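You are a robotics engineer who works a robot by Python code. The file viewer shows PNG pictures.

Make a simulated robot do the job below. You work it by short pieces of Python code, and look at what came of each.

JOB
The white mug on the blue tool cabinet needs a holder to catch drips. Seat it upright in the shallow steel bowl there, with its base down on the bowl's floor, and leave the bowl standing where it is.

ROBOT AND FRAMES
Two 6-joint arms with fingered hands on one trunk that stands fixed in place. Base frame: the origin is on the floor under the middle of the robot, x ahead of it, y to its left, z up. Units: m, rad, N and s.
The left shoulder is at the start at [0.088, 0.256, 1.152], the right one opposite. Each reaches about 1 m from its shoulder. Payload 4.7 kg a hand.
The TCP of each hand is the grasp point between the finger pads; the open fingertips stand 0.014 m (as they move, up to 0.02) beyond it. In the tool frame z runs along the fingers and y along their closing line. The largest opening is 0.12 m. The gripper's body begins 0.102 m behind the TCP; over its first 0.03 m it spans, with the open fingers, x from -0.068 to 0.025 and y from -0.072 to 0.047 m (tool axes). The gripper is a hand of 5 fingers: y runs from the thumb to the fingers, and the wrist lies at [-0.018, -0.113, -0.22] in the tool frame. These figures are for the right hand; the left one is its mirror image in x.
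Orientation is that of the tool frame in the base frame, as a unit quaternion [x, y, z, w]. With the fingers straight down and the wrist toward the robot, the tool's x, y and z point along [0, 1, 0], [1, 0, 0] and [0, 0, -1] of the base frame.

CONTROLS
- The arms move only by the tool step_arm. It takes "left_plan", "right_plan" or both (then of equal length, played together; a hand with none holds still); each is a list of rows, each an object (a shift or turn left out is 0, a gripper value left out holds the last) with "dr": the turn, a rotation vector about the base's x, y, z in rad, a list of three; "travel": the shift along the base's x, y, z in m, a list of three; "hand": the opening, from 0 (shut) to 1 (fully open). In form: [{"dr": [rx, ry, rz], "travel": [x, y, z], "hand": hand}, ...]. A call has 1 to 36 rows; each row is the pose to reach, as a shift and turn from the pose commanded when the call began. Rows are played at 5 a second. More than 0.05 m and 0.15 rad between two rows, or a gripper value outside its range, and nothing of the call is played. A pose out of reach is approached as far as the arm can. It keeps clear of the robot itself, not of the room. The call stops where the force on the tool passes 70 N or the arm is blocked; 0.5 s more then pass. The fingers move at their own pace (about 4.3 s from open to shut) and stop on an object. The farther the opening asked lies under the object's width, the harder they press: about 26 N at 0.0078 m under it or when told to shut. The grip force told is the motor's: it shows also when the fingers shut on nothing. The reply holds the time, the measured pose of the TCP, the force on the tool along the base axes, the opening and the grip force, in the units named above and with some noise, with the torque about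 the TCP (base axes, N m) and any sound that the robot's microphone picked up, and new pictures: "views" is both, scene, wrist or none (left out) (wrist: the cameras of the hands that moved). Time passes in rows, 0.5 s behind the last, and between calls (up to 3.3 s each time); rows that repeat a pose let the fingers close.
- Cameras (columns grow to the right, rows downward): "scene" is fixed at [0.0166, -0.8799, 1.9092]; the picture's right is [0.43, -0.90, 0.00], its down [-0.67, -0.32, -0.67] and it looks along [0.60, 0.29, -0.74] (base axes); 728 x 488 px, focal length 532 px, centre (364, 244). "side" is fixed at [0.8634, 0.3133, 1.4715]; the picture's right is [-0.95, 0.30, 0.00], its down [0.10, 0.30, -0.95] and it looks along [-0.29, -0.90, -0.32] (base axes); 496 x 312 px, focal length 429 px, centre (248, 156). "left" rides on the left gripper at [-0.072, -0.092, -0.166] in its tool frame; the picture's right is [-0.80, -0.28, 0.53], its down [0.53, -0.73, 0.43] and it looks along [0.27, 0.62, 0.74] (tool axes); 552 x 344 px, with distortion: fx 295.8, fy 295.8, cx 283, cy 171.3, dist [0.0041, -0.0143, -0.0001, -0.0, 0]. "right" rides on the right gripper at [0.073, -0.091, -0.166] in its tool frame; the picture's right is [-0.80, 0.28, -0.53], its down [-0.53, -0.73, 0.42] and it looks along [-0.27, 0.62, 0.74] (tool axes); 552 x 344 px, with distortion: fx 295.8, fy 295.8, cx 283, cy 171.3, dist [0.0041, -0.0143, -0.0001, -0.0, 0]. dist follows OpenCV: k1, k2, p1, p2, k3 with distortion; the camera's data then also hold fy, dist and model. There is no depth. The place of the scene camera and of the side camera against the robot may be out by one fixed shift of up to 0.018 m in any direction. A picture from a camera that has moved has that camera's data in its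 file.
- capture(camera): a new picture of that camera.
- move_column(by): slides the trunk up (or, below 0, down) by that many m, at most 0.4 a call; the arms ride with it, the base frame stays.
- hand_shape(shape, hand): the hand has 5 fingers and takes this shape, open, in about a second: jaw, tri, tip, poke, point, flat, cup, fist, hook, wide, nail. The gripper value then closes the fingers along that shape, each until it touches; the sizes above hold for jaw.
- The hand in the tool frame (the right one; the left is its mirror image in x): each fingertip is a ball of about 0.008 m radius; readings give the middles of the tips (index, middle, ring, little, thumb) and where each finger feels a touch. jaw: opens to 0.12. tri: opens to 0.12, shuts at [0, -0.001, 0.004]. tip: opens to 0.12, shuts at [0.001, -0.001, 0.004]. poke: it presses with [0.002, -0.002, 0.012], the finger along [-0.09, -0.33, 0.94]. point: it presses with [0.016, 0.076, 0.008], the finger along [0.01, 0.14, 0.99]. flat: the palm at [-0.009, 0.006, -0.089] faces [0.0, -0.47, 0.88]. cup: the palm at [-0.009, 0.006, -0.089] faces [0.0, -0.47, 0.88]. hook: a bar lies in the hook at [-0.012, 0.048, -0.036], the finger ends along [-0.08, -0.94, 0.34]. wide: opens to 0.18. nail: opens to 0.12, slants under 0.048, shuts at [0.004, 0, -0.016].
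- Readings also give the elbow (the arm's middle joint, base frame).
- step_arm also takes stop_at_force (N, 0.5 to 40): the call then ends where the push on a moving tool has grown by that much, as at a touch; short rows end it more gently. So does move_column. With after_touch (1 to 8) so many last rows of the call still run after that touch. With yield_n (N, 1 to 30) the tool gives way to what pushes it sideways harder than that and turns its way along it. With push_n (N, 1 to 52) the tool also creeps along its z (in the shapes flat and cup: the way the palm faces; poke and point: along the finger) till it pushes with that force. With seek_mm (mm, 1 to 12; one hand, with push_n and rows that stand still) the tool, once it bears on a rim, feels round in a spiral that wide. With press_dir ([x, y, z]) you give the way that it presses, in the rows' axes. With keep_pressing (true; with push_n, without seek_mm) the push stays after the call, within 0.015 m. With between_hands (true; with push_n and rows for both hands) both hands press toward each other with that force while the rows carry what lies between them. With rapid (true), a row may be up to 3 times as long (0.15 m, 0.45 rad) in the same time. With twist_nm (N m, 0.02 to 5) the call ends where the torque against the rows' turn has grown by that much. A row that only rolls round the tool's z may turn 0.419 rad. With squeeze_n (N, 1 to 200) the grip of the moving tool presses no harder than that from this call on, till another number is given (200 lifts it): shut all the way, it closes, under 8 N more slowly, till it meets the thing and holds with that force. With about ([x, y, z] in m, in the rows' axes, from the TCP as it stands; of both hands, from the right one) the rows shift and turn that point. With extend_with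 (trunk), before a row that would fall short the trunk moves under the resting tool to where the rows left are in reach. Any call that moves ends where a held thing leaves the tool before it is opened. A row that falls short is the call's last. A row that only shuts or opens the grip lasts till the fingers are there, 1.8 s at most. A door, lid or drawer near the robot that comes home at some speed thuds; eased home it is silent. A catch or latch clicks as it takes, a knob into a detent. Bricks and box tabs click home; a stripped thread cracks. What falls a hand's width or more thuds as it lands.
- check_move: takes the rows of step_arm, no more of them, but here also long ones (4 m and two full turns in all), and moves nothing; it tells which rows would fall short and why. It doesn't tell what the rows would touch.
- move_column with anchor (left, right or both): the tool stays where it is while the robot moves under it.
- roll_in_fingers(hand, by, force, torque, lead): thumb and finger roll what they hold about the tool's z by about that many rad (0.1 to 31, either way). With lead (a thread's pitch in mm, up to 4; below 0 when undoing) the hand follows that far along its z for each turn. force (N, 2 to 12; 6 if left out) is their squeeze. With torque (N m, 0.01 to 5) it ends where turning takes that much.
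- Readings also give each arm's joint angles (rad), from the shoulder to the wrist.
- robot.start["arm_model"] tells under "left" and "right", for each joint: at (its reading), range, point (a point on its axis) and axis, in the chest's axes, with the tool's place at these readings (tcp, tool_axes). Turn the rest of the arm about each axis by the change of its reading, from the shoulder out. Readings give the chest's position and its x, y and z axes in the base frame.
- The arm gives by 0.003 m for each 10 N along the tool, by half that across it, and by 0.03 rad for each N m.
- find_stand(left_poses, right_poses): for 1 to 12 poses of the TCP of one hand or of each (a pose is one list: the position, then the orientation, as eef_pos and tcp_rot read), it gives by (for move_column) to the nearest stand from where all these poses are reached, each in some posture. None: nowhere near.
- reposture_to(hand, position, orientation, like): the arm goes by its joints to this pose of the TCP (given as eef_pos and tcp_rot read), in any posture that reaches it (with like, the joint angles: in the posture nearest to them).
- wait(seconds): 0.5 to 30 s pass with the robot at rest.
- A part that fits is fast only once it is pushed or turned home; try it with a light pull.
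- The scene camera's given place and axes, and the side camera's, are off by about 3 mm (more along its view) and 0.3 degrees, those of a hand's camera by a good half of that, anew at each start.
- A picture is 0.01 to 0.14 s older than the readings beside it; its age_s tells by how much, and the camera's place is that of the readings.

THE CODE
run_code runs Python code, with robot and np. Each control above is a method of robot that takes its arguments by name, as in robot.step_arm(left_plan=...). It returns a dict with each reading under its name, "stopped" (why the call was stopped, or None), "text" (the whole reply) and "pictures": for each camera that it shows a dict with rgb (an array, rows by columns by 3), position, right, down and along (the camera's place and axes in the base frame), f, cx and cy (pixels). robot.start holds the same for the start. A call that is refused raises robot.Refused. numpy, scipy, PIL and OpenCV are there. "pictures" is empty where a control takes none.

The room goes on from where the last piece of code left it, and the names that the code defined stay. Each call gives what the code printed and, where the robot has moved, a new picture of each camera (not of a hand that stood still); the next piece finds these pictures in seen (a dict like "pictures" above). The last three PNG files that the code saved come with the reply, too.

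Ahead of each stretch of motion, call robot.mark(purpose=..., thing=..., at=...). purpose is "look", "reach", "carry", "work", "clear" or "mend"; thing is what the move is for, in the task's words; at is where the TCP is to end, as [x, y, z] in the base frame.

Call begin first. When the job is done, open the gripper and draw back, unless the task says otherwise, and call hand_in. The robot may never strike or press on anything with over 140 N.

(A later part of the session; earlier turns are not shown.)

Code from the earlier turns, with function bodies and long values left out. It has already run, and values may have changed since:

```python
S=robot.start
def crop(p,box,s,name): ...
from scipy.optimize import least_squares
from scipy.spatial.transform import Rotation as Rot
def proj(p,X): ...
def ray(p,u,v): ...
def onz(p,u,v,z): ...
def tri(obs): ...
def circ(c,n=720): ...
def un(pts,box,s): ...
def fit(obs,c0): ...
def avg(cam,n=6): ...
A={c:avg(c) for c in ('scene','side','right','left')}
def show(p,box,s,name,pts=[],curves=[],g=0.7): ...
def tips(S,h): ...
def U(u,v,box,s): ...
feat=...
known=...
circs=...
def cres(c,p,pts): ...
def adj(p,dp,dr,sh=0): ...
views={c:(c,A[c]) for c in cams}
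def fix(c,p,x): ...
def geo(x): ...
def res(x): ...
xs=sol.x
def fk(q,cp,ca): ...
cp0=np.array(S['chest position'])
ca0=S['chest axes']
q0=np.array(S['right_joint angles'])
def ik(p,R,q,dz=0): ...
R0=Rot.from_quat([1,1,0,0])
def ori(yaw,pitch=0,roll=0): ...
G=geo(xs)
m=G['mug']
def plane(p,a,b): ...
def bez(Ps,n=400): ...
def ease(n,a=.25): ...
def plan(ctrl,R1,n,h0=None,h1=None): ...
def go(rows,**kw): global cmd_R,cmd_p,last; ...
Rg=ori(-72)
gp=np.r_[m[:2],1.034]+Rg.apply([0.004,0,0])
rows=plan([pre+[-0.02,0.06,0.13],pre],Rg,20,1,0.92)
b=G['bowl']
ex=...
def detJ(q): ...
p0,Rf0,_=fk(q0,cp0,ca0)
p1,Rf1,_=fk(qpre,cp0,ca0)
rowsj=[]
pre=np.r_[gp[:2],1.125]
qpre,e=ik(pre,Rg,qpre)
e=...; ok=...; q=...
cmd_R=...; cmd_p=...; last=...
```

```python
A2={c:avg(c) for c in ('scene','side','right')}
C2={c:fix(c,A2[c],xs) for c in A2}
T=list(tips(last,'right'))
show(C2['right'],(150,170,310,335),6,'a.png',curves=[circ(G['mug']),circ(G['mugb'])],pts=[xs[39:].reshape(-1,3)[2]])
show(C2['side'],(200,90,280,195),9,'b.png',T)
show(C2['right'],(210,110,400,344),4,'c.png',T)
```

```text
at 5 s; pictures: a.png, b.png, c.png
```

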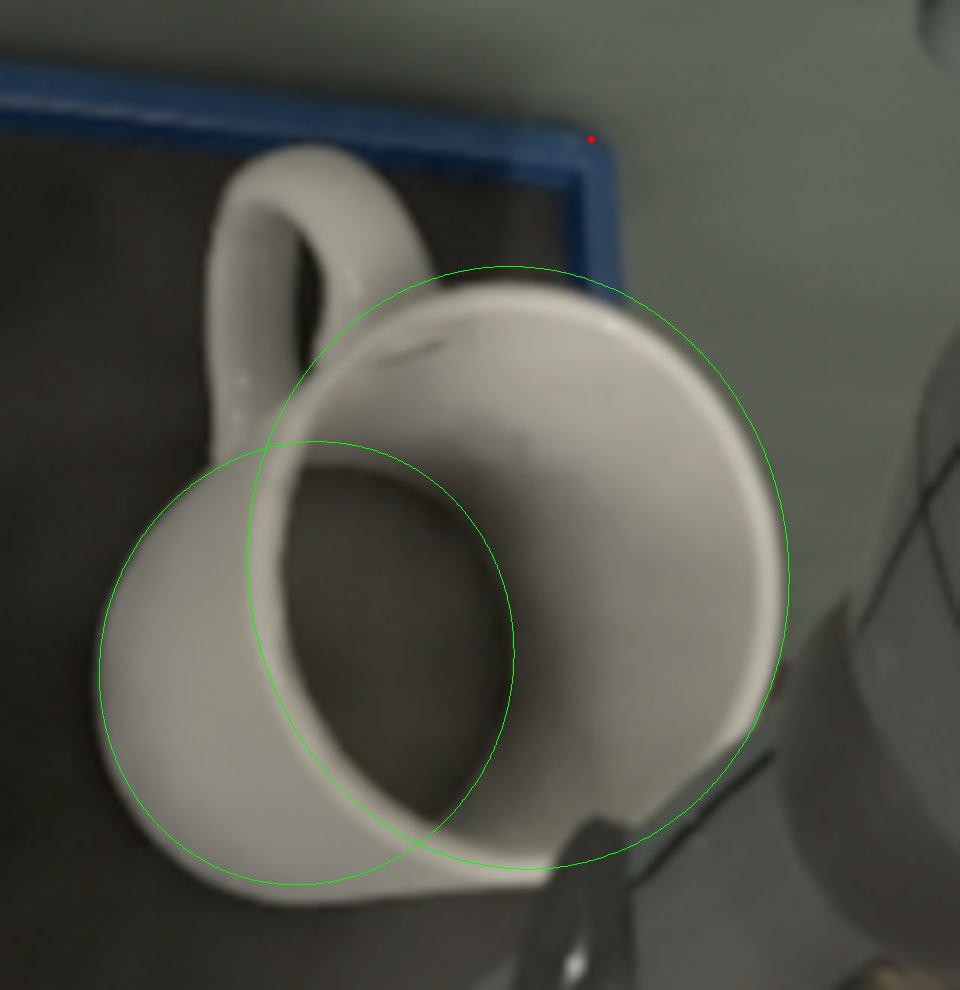

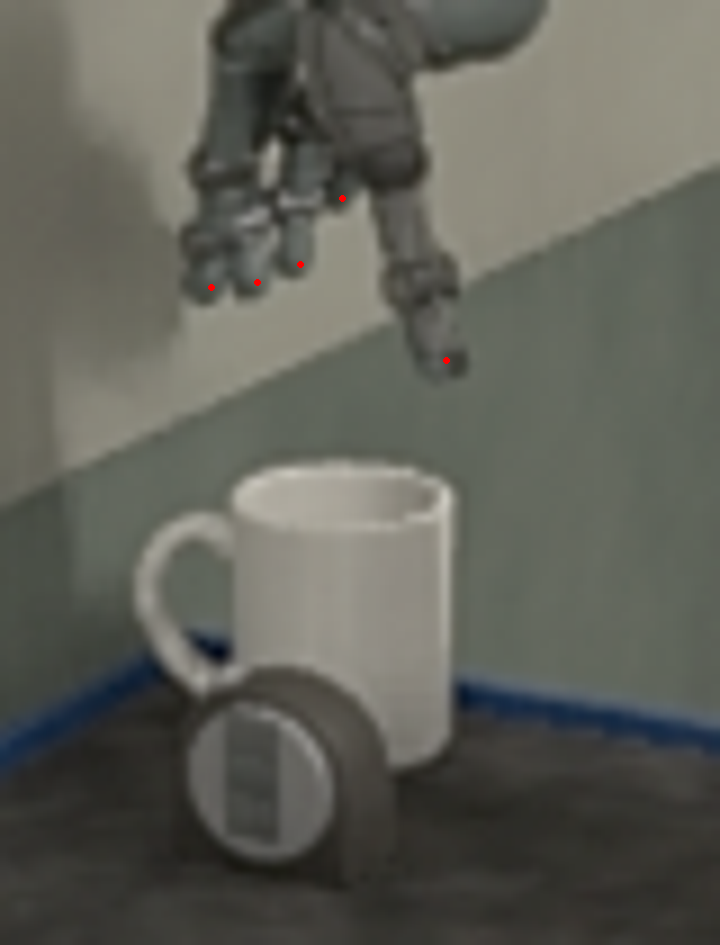

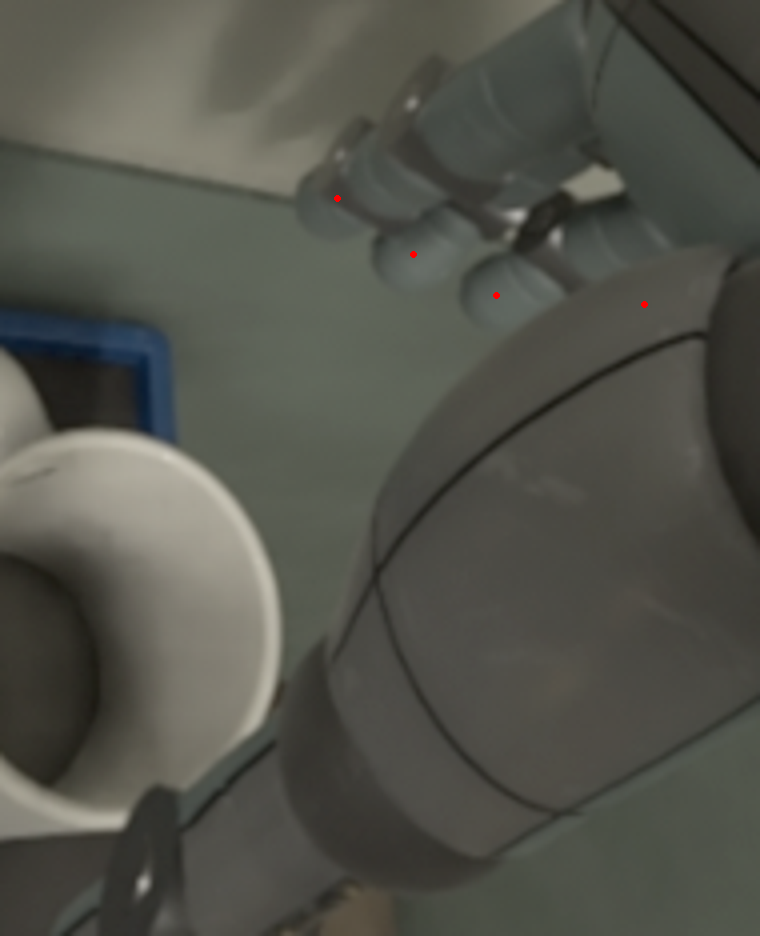

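```python
views['right2']=('right',A2['right'])
circs['mug'].append(('right2',un([(520,282),(600,298),(680,353),(745,440),(783,590),(770,700),(520,886),(440,867),(350,808),(280,710),(246,570),(262,465),(320,367),(400,308)],(150,170),6)))
circs['mugb'].append(('right2',un([(150,530),(110,610),(94,690),(110,780),(160,850),(230,895),(290,906)],(150,170),6)))
feat['C3']['right2']=U(590,152,(150,170),6)
for i,uv in zip((0,1,2,4),[(204,285),(250,279),(296,259),(441,359)]): known.append(('side',T[i],U(*uv,(200,90),9)))
for i,uv in zip((0,1,2),[(333,203),(411,256),(497,293)]): known.append(('right2',T[i],U(*uv,(210,110),4)))
sol=least_squares(res,xs,x_scale=0.003,loss='soft_l1'); xs=sol.x
G=geo(xs);print(xs[:3]);print(xs[3:27].reshape(4,6));print(G);print(abs(sol.fun).max())
C={k:fix(c,p,xs) for k,(c,p) in views.items()}
hp=tri([(C['scene'],*U(680,330,(440,330),6)),(C['side'],*U(540,142,(130,125),6))])[0]
m=G['mug'];b=G['bowl'];print(hp,np.degrees(np.arctan2(hp[1]-m[1],hp[0]-m[0])))
gp=np.r_[m[:2],m[2]-0.021]+Rg.apply([0.004,0,0]);print(gp)
rows=plan([gp+[0,0,.04],gp],Rg,8,1,0.86)
ck=robot.check_move(right_plan=rows)['text'];print(ck)
if 'every row' in ck and np.linalg.norm(gp[:2]-cmd_p[:2])<.006:
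    robot.mark(purpose='reach',thing='white mug',at=gp.tolist())
    go(rows)
```

```text
[ 0.0069 -0.0024 -0.008 ]
[[-0.0001  0.0013  0.0025 -0.0021 -0.0025  0.0076]
 [-0.0006 -0.0009 -0.0024 -0.0026 -0.0017  0.0034]
 [ 0.0011 -0.0003  0.0047  0.0008 -0.0041  0.0009]
 [ 0.0003 -0.0006 -0.0005  0.0014 -0.     -0.0004]]
{'mug': array([ 0.5022, -0.9635,  1.0559,  0.0398]), 'mugb': array([ 0.5022, -0.9635,  0.9628,  0.0378]), 'bowl': array([ 0.7618, -0.5998,  1.011 ,  0.0691]), 'bf': array([ 0.7618, -0.5998,  0.9638,  0.0432]), 'bb': array([ 0.7618, -0.5998,  0.9608,  0.0427])}
1.962246594106421
[ 0.5564 -0.987   1.0424] -23.46591023923295
[ 0.506  -0.9622  1.0349]
every row is in reach
right fingertips at the last pose, as now bent (base frame): [[0.534, -1.025, 1.031], [0.515, -1.031, 1.03], [0.496, -1.038, 1.035], [0.478, -1.042, 1.057], [0.485, -0.897, 1.032]]
t: 7.1
right_eef_pos: [0.5051, -0.9619, 1.036]
right_tcp_rot: [0.987, 0.158, -0.001, 0.0]
right_ft_force: [0.7, -0.4, 0.6]
right_torque: [-0.02, -0.04, 0.0]
right_grip_width: 0.103
right_finger_force: 0.0
right_shape: jaw
right_fingertips: [[0.0065, 0.0572, 0.0051], [-0.0128, 0.0579, 0.0049], [-0.0329, 0.0608, -0.0005], [-0.0502, 0.0606, -0.0195], [-0.0002, -0.0551, 0.005]]
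right_joint angles: [0.635, 1.477, 0.0, 0.906, 0.742, -1.503, 0.635]
right_elbow: [0.2058, -0.6745, 1.1325]
right joints allow a turn about the tool's z of: [0.698, -0.873]
trunk travel left (down, up): [-0.595, 0.345]
chest position: [0.0044, -0.0039, 1.1183]
chest axes: [[1.0, 0.0, -0.0039], [0.0, 1.0, 0.0037], [0.0039, -0.0037, 1.0]]
cmd [ 0.506  -0.9622  1.0349] [0.9877 0.1564 0.     0.    ]
at 7 s; pictures: scene, right, side
```

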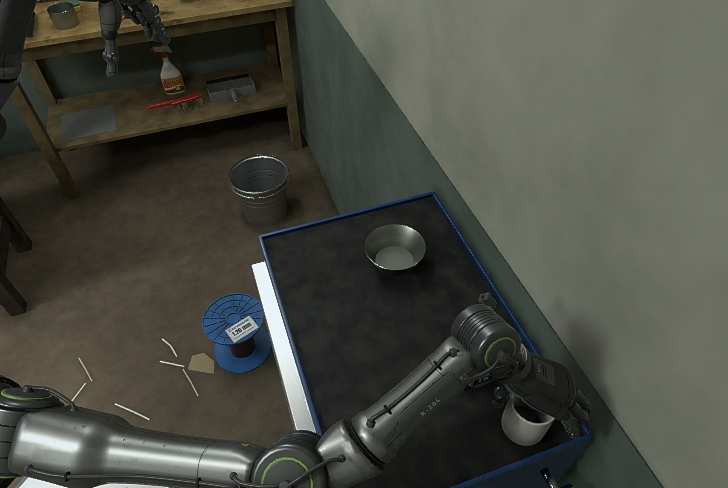

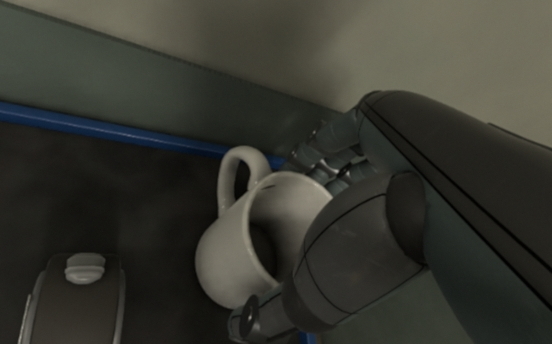

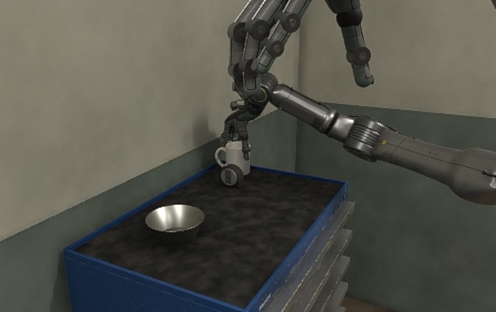

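```python
A3={c:avg(c) for c in ('right',)}; S3=last
go([{'hand':0.0}],squeeze_n=22)
A4={c:avg(c) for c in ('right','side')}
show(fix('right',A3['right'],xs),(180,130,380,344),5,'a.png',curves=[circ(G['mug']),circ(G['mugb'])])
show(fix('right',A4['right'],xs),(180,130,380,344),5,'b.png',curves=[circ(G['mug']),circ(G['mugb'])],pts=list(tips(last,'right')))
```

```text
t: 9.1
right_eef_pos: [0.5051, -0.9618, 1.0356]
right_tcp_rot: [0.987, 0.158, -0.001, -0.001]
right_ft_force: [-0.2, 0.2, 0.4]
right_mean force: [-0.03, -0.03, 0.1]
right_torque: [-0.01, 0.0, 0.02]
right_grip_width: 0.0708
right_finger_force: 21.9
right_shape: jaw
right_fingertips: [[0.0072, 0.0428, 0.0046], [-0.0133, 0.0442, 0.0052], [-0.031, 0.0376, 0.0008], [-0.051, 0.0404, -0.0138], [-0.0003, -0.044, 0.0039]]
right_touch: [[0.0057, 0.0381, 0.0042], [-0.0115, 0.0397, 0.0038], [-0.0269, 0.0319, 0.0], -, [-0.0019, -0.0377, 0.0041]]
right_joint angles: [0.635, 1.477, 0.0, 0.906, 0.742, -1.503, 0.635]
right_elbow: [0.2058, -0.6745, 1.1325]
right joints allow a turn about the tool's z of: [0.698, -0.873]
trunk travel left (down, up): [-0.595, 0.345]
chest position: [0.0044, -0.0038, 1.1183]
chest axes: [[1.0, 0.0001, -0.004], [-0.0001, 1.0, 0.0037], [0.004, -0.0037, 1.0]]
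cmd [ 0.506  -0.9622  1.0349] [0.9877 0.1564 0.     0.    ]
at 9 s; pictures: scene, right, side, a.png, b.png
```

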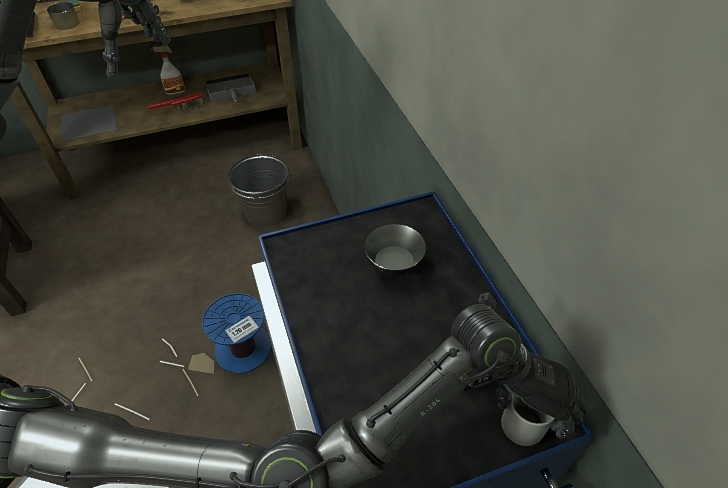

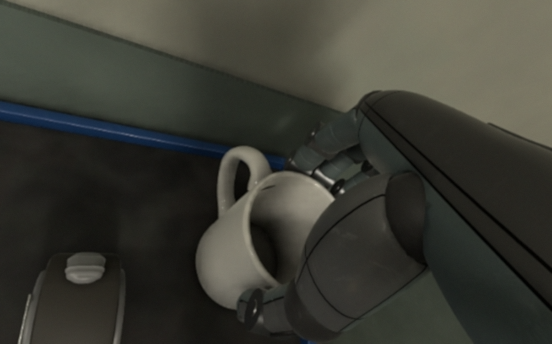

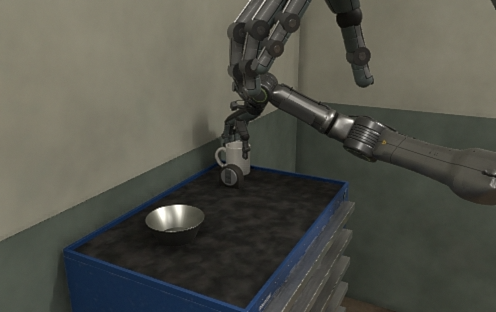

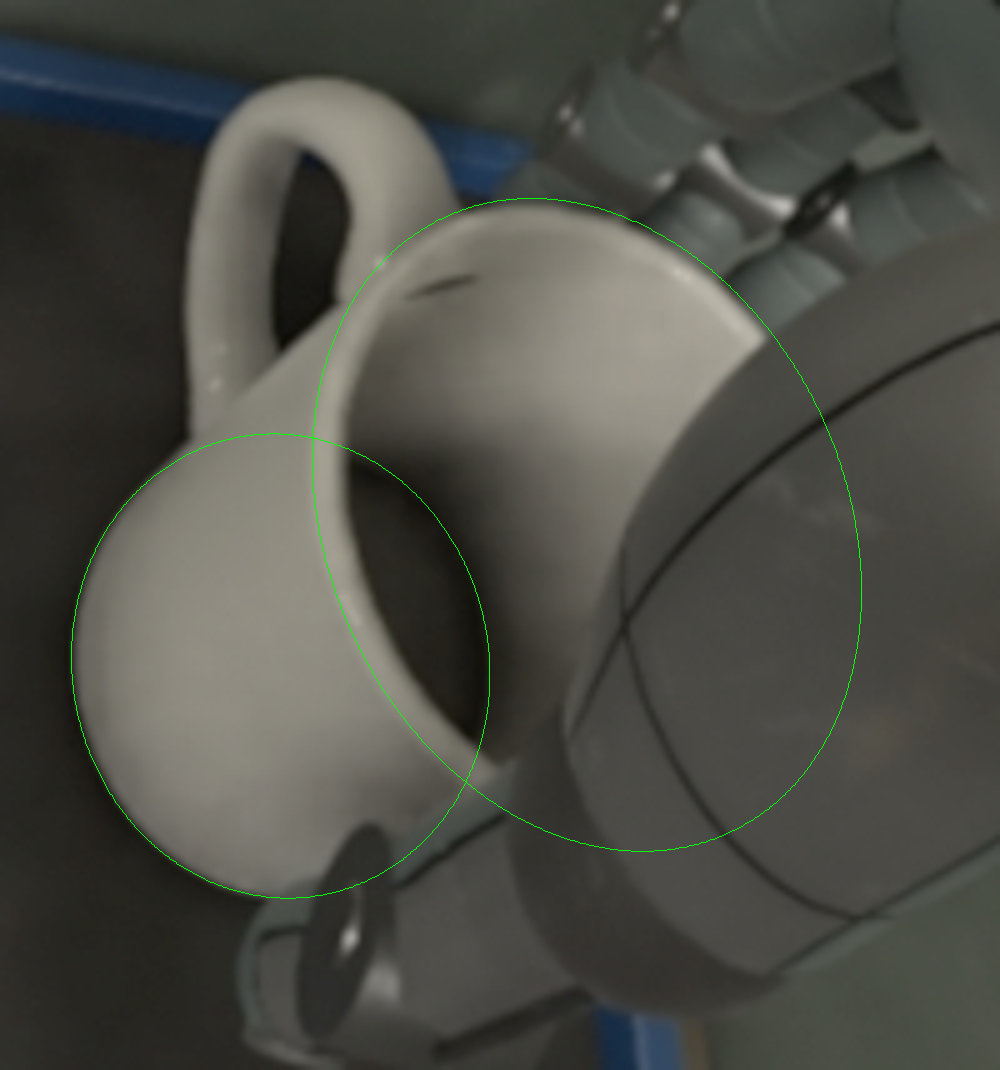

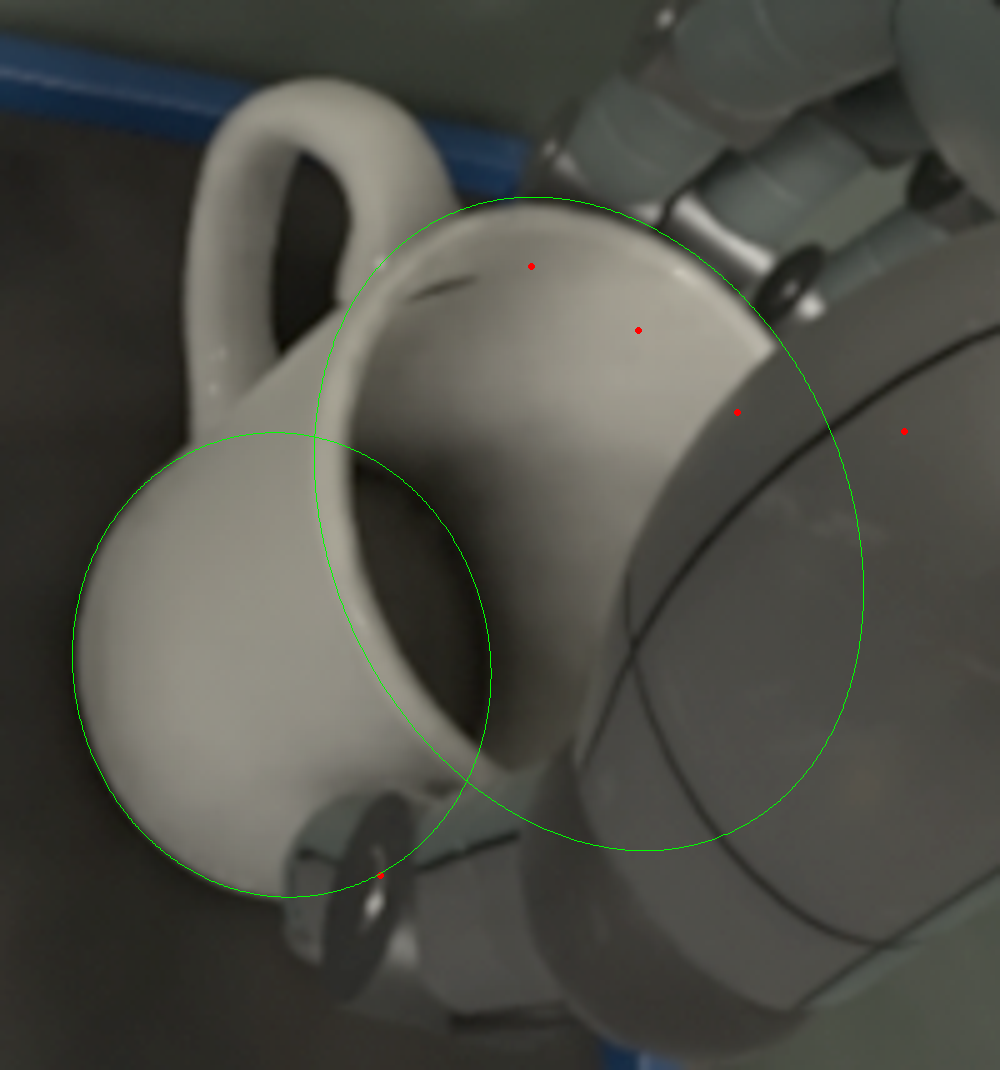

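```python
Sg=last
Rm=Rot.from_quat(Sg['right_tcp_rot']);pm=np.array(Sg['right_eef_pos'])
ztab=G['bb'][2]
base_t=Rm.inv().apply(np.r_[m[:2],ztab]-pm);print('mug base in tool',base_t)
Rb=ori(-56);hab=np.radians(-23.5+16);hdb=np.array([np.cos(hab),np.sin(hab),0])
seat=G['bf'][:3]-0.0055*hdb
place=seat-Rb.apply(base_t);print(place)
above=place+[0,0,0.066]
def planpath(B,R1,n,h0=None,h1=None,r0=0):
    L=np.r_[0,np.cumsum(np.linalg.norm(np.diff(B,axis=0),axis=1))]+np.arange(len(B))*1e-12;L/=L[-1]
    rv=(R1*cmd_R.inv()).as_rotvec();rows=[]
    for s in ease(n):
        p=np.array([np.interp(s,L,B[:,i]) for i in range(3)])
        r={'travel':(p-cmd_p).tolist(),'dr':(rv*max(0,(s-r0)/(1-r0))).tolist()}
        if h1 is not None:r['hand']=float(h0+(h1-h0)*s)
        rows.append(r)
    return rows
d=above-cmd_p;d[2]=0;d/=np.linalg.norm(d);Z=np.array([0,0,1.])
k=cmd_p+0.085*d+0.113*Z
B=np.r_[bez([cmd_p,cmd_p+.09*Z,cmd_p+.113*Z+.005*d,k]),bez([k,k+.15*d,above-.04*d+.03*Z,above])]
rows=planpath(B,Rb,24,r0=.12)
for r in rows: print(round(np.dot(r['travel'],d),3),round(r['travel'][2],3))
ck=robot.check_move(right_plan=rows+[{'travel':(place-cmd_p).tolist(),'dr':rows[-1]['dr']}])['text'];print(ck)
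if 'every row' in ck:
    robot.mark(purpose='carry',thing='white mug',at=place.tolist())
    go(rows)
```

```text
mug base in tool [-0.0032  0.0008  0.0749]
[ 0.7585 -0.5966  1.0386]
0.0 0.004
0.0 0.014
0.0 0.031
0.002 0.052
0.006 0.077
0.021 0.099
0.046 0.11
0.073 0.113
0.1 0.113
0.127 0.113
0.154 0.112
0.182 0.111
0.209 0.11
0.236 0.108
0.263 0.107
0.29 0.104
0.318 0.101
0.345 0.098
0.371 0.093
0.396 0.088
0.417 0.083
0.432 0.077
0.441 0.072
0.444 0.07
every row is in reach
right fingertips at the last pose, as now bent (base frame): [[0.788, -0.628, 1.034], [0.772, -0.64, 1.034], [0.753, -0.646, 1.039], [0.739, -0.658, 1.053], [0.734, -0.56, 1.035]]
t: 14.4
right_eef_pos: [0.7577, -0.5966, 1.1042]
right_tcp_rot: [0.957, 0.291, -0.001, -0.001]
right_ft_force: [-0.4, 0.8, -3.2]
right_torque: [0.02, 0.03, -0.01]
right_grip_width: 0.0662
right_finger_force: 21.8
right_shape: jaw
right_fingertips: [[0.0075, 0.0408, 0.0053], [-0.0133, 0.0442, 0.0052], [-0.0323, 0.0374, -0.0009], [-0.05, 0.0403, -0.0139], [0.0, -0.0448, 0.0029]]
right_touch: [[0.0054, 0.0363, 0.0052], [-0.012, 0.0379, 0.0049], [-0.0294, 0.0324, -0.0006], -, [-0.001, -0.039, 0.0037]]
right_joint angles: [1.192, 0.833, 0.0, 1.19, 0.129, -2.0, 0.654]
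right_elbow: [0.4447, -0.5019, 1.0934]
right joints allow a turn about the tool's z of: [0.0, -1.745]
trunk travel left (down, up): [-0.595, 0.345]
chest position: [0.0059, -0.0029, 1.1177]
chest axes: [[1.0, 0.0, -0.0055], [0.0, 1.0, 0.0028], [0.0055, -0.0028, 1.0]]
cmd [ 0.7585 -0.5966  1.1046] [0.9563 0.2924 0.     0.    ]
at 14 s; pictures: scene, right, side
```

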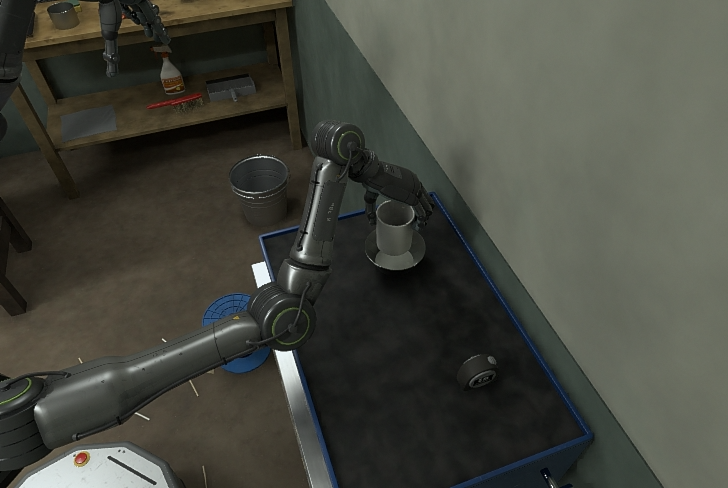

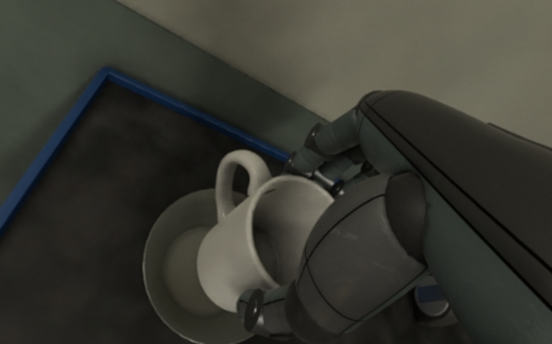

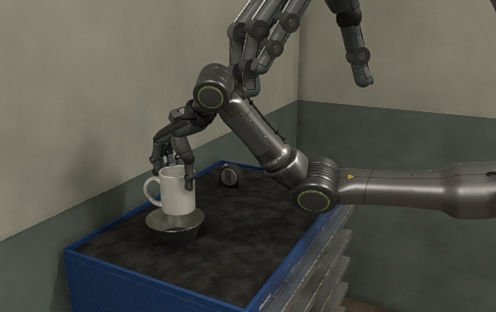

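```python
A5={c:avg(c) for c in ('right','side','scene')};S5=last
C5={c:fix(c,A5[c],xs) for c in A5}
def mugcurves(S):
    R=Rot.from_quat(S['right_tcp_rot']);p=np.array(S['right_eef_pos'])
    return [p+R.apply(Rm.inv().apply(circ(G[k])-pm)) for k in ('mug','mugb')]
cv=mugcurves(S5)+[circ(G['bowl']),circ(G['bf'])]
show(C5['right'],(135,135,345,344),5,'a.png',curves=cv)
show(C5['side'],(135,155,215,250),11,'b.png',curves=cv)
show(C5['scene'],(355,190,440,280),11,'c.png',curves=cv)
```

```text
at 14 s; pictures: a.png, b.png, c.png
```

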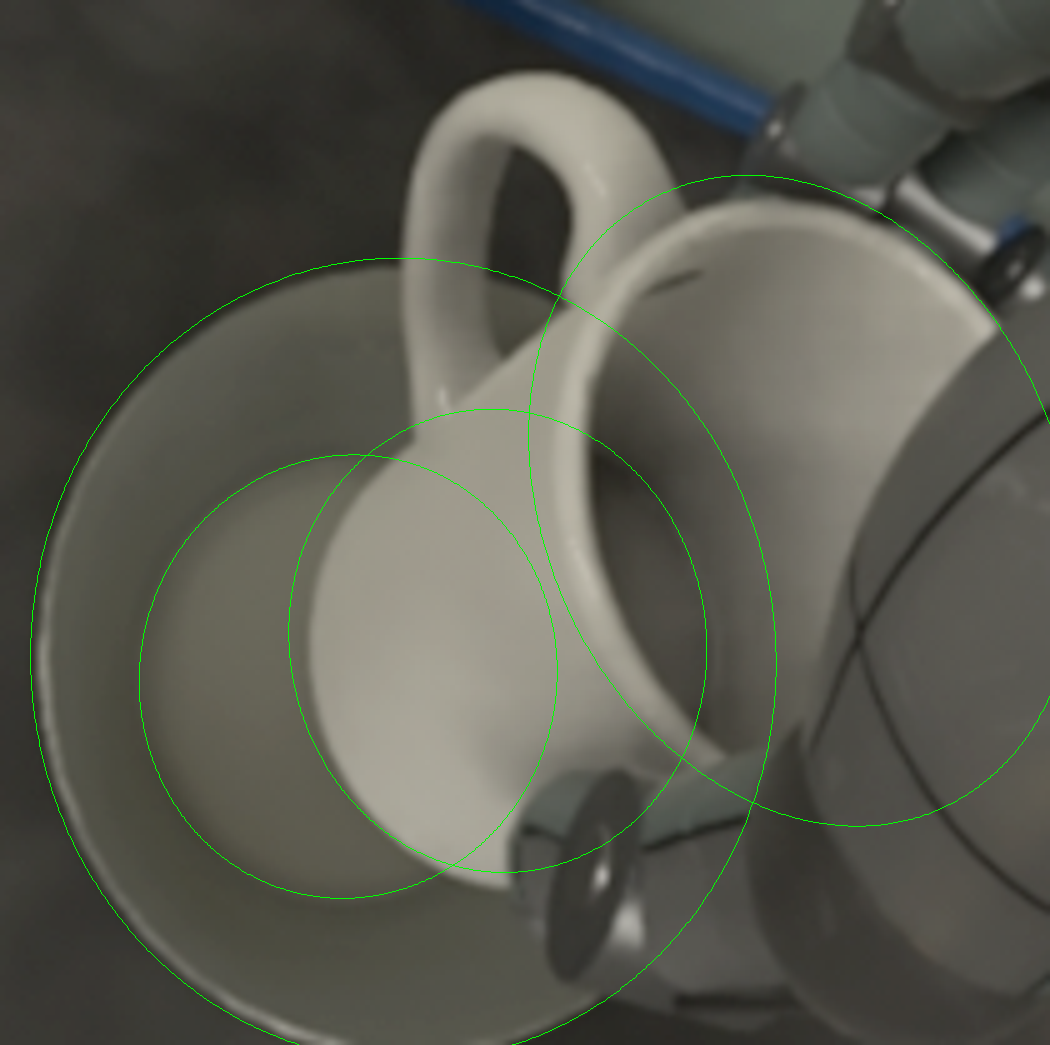

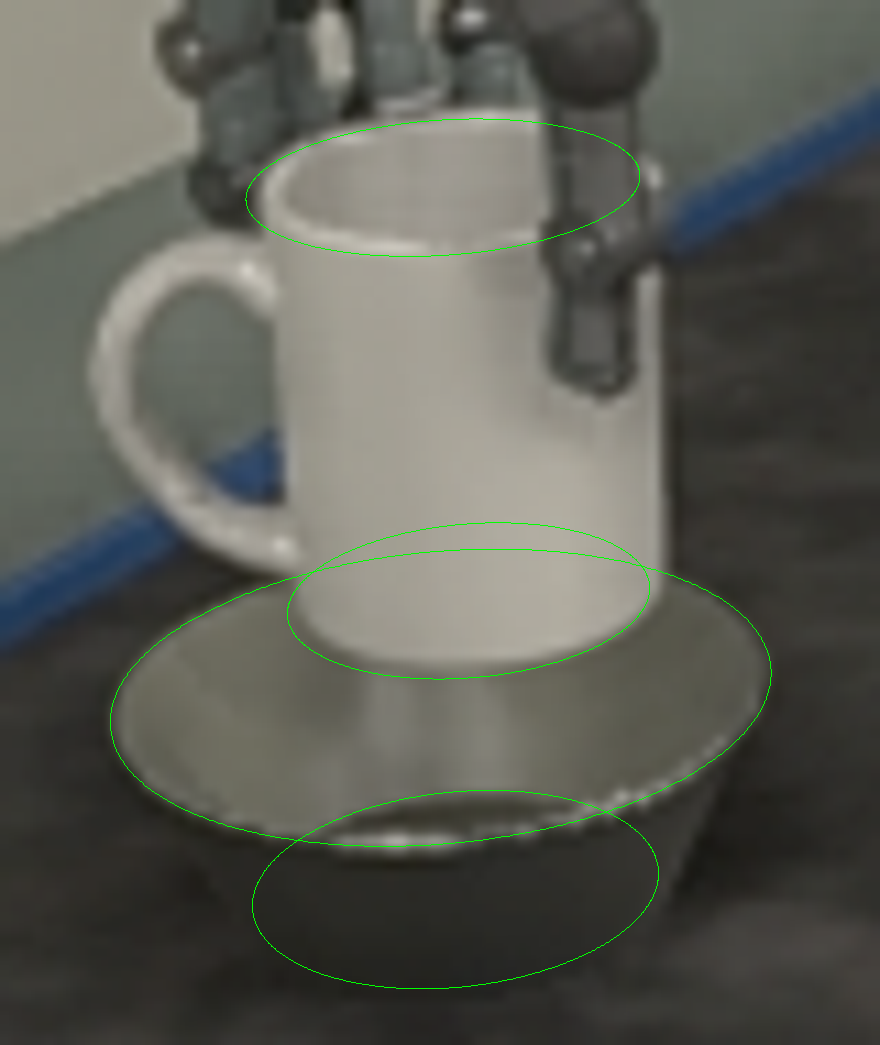

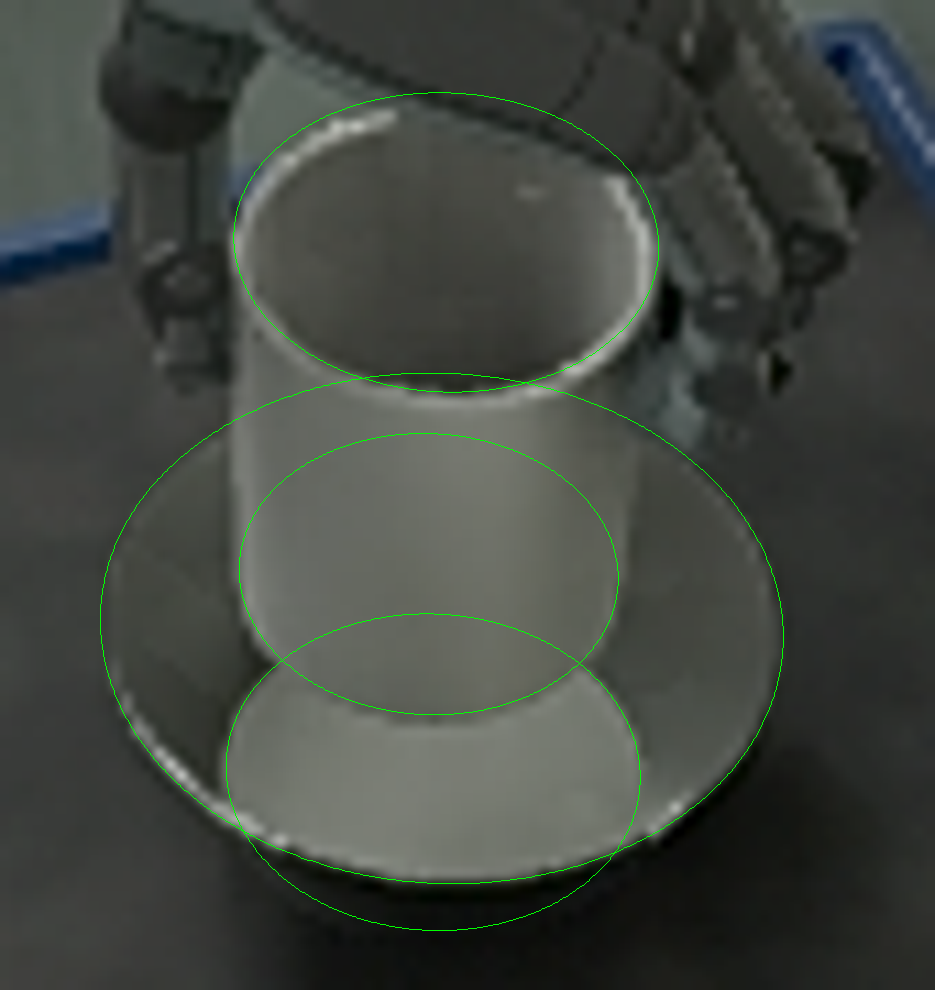

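```python
br,bs,bc=(135,135),(135,155),(355,190)
views['right5']=('right',A5['right'])
circs['bowl'].append(('right5',un([(380,266),(300,282),(220,322),(130,410),(66,520),(38,655),(56,790),(115,910),(200,995),(290,1039)],br,5)))
circs['bf'].append(('right5',un([(280,478),(200,540),(148,680),(180,810),(260,882)],br,5)))
feat['C2']['right5']=np.array([107.,70.])
views['right3']=('right',A3['right'])
circs['mug'].append(('right3',un([(530,205),(620,226),(700,273),(755,325),(440,222),(365,293),(312,460),(330,585),(385,695),(445,764)],(180,130),5)))
circs['mugb'].append(('right3',un([(125,515),(85,590),(74,660),(95,770),(160,857),(240,894)],(180,130),5)))
sol=least_squares(res,xs,x_scale=0.003,loss='soft_l1'); xs=sol.x
G=geo(xs);print(G,abs(sol.fun).max())
C5={c:fix(c,A5[c],xs) for c in A5}
def cres3(Q,p,pts):
    q=proj(p,Q); a=q[:-1]; d=q[1:]-a; out=[]
    for x in pts:
        t=np.clip(((x-a)*d).sum(1)/(d*d).sum(1),0,1); e=x-a-t[:,None]*d; n=np.linalg.norm(e,axis=1); i=n.argmin()
        out.append(n[i]*np.sign(d[i,0]*e[i,1]-d[i,1]*e[i,0]))
    return np.array(out)
Hm=G['mug'][2]-G['bb'][2]
def mcirc(x):
    R=Rot.from_rotvec([x[3],x[4],0]);return [x[:3]+R.apply(circ([0,0,Hm,G['mug'][3]],361)),x[:3]+R.apply(circ([0,0,.002,G['mugb'][3]],361))]
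def fitmug(Cc,obs,x0):
    r=least_squares(lambda x:np.concatenate([cres3(mcirc(x)[i],Cc[c],pts) for i,c,pts in obs]),x0,x_scale=0.003);print(r.fun.round(1));return r.x
obs=[(0,'right',un([(780,197),(870,214),(940,260),(990,317),(700,213),(610,283),(555,440),(572,570),(625,680),(680,745)],br,5)),
(1,'right',un([(360,500),(320,570),(309,650),(330,750),(390,835),(470,882)],br,5)),
(0,'side',un([(261,197),(300,148),(380,121),(480,111),(662,175),(300,237),(410,254),(520,245)],bs,11)),
(1,'side',un([(320,625),(380,656),(460,664),(550,654),(620,627),(655,597)],bs,11)),
(0,'scene',un([(232,245),(270,167),(330,122),(390,109),(630,185),(654,260),(620,345),(540,397),(450,408),(350,385),(265,325)],bc,11)),
(1,'scene',un([(250,630),(300,685),(370,718),(440,724),(520,705),(590,660)],bc,11))]
mp=fitmug(C5,obs,np.r_[.752,-.6,1.03,0,0]);print(mp,np.degrees(mp[3:]),'offset',mp[:3]-G['bf'][:3])
Rmug=Rot.from_rotvec([mp[3],mp[4],0])
# handle direction from the hand camera: middle of the handle's top
for uv in [(625,215),(600,160)]:
    X=onz(C5['right'],*U(*uv,br,5),mp[2]+.081);print('ang',np.degrees(np.arctan2(X[1]-mp[1],X[0]-mp[0])),np.linalg.norm(X[:2]-mp[:2]))
hd=Rmug.apply(hdb);up=Rmug.apply(Z);hn=np.cross(up,hd)
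for uv in [(88,370),(95,425),(120,475),(160,520),(200,550),(250,572),(290,578),(668,560),(664,585),(660,280),(287,470)]:
    dd=ray(C5['side'],*U(*uv,bs,11));o=C5['side']['position'];X=o+dd*((mp[:3]-o)@hn)/(dd@hn)-mp[:3]
    z=X@up;rb=G['bf'][3]+(G['bowl'][3]-.0012-G['bf'][3])*z/(G['bowl'][2]-G['bf'][2])
    print(round(X@hd,4),round(z,4),'bowl r',round(rb,4),'over',round(abs(X@hd)-rb,4))
show(C5['side'],(135,155,215,250),11,'b.png',curves=mcirc(mp),g=1)
show(C5['right'],(135,135,345,344),5,'a.png',curves=mcirc(mp)+[circ(G['bowl']),circ(G['bf'])])
```

```text
{'mug': array([ 0.502 , -0.9634,  1.0554,  0.0398]), 'mugb': array([ 0.502 , -0.9634,  0.9628,  0.038 ]), 'bowl': array([ 0.7604, -0.5998,  1.0111,  0.0689]), 'bf': array([ 0.7604, -0.5998,  0.9638,  0.043 ]), 'bb': array([ 0.7604, -0.5998,  0.9608,  0.0427])} 2.2257603169510602
[ 0.1  0.8  0.1 -1.2 -0.4 -0.2  0.7  0.6 -0.2 -1.  -0.2  0.3  0.1 -0.  -0.2 -0.1 -0.2  0.1  0.3  0.2  1.   0.4  0.4  0.4 -1.  -0.7 -0.6 -0.4 -0.4
 -0.3  0.3 -0.1  0.2 -0.2 -0.3 -0.6  0.   0.6  0.5  0.1  0.   0.   0.   0.1 -0.1 -0.4 -0.2]
[ 0.7514 -0.6002  1.0303  0.0033  0.0026] [0.1881 0.1479] offset [-0.0089 -0.0004  0.0665]
ang -2.4914375888712015 0.04591588789922341
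ang -3.2415015691849365 0.05424236826012149
0.0766 0.0583 bowl r 0.0735 over 0.0032
0.0762 0.046 bowl r 0.067 over 0.0092
0.0721 0.0345 bowl r 0.061 over 0.0111
0.0649 0.0237 bowl r 0.0554 over 0.0095
0.0573 0.0162 bowl r 0.0515 over 0.0059
0.0475 0.0103 bowl r 0.0484 over -0.0008
0.0395 0.0082 bowl r 0.0473 over -0.0078
-0.0392 0.0054 bowl r 0.0458 over -0.0066
-0.0381 -0.0003 bowl r 0.0428 over -0.0047
-0.0404 0.0692 bowl r 0.0791 over -0.0388
0.0384 0.0328 bowl r 0.0601 over -0.0217
at 14 s; pictures: b.png, a.png
```

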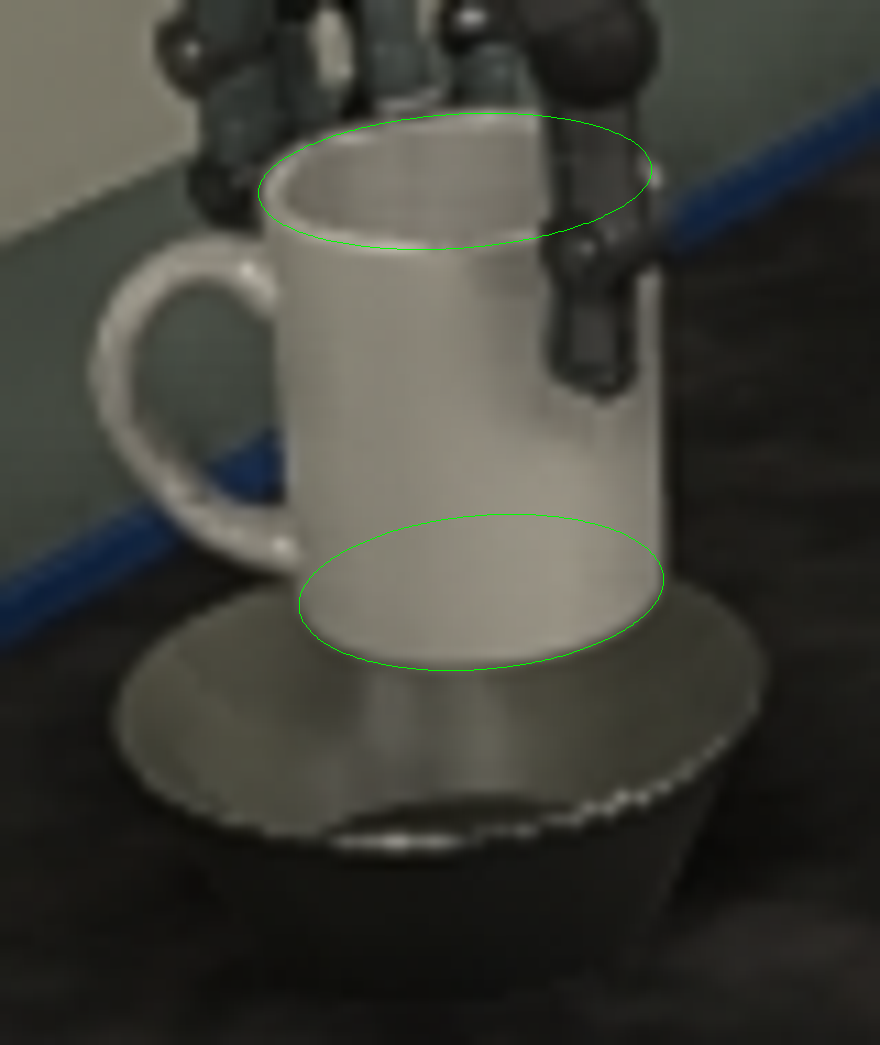

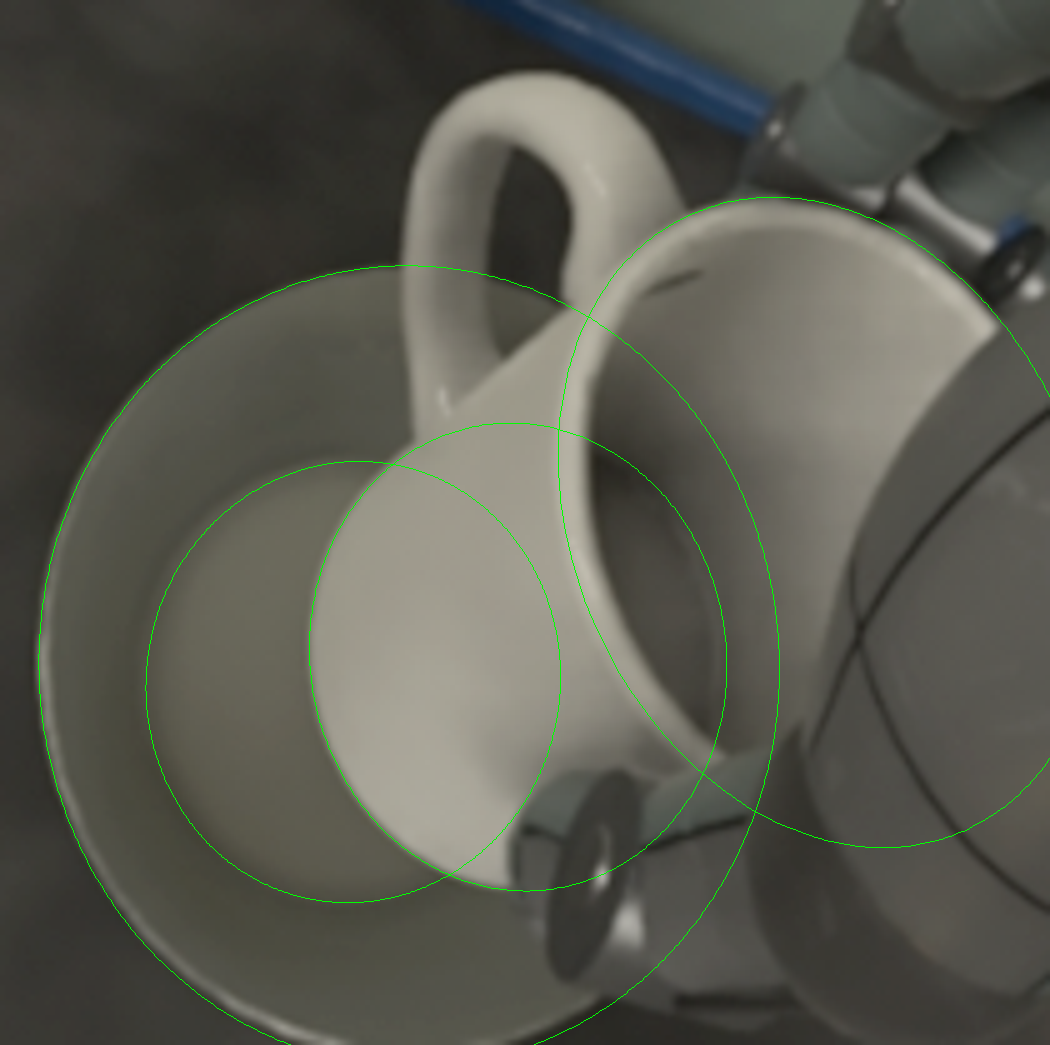

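```python
def handle_line(a,pts=[(262,285),(240,268),(205,260),(150,285),(115,340),(112,400),(140,460),(190,510),(250,542),(290,552)]):
    n=np.array([-np.sin(a),np.cos(a),0]);o=C5['side']['position'];out=[]
    for uv in pts:
        dd=ray(C5['side'],*U(*uv,bs,11));out.append(o+dd*((mp[:3]-o)@n)/(dd@n))
    return np.array(out)
show(C5['right'],(195,135,295,235),9,'a.png',curves=[handle_line(np.radians(a)) for a in (-9,-3)])
Cs=fix('side',A['side'],xs)
cone=[circ(G['bf']*(1-s)+G['bowl']*s) for s in (0,.25,.5,.75,1)]
pp=dict(Cs);pp['rgb']=np.clip((np.mean([A['side']['rgb'],A2['side']['rgb'],A4['side']['rgb']],0)-15)*5,0,255).astype(np.uint8)
show(pp,(138,195,212,252),14,'b.png',curves=cone,g=1)
show(pp,(138,195,212,252),14,'c.png',g=1)
```

```text
at 14 s; pictures: a.png, b.png, c.png
```

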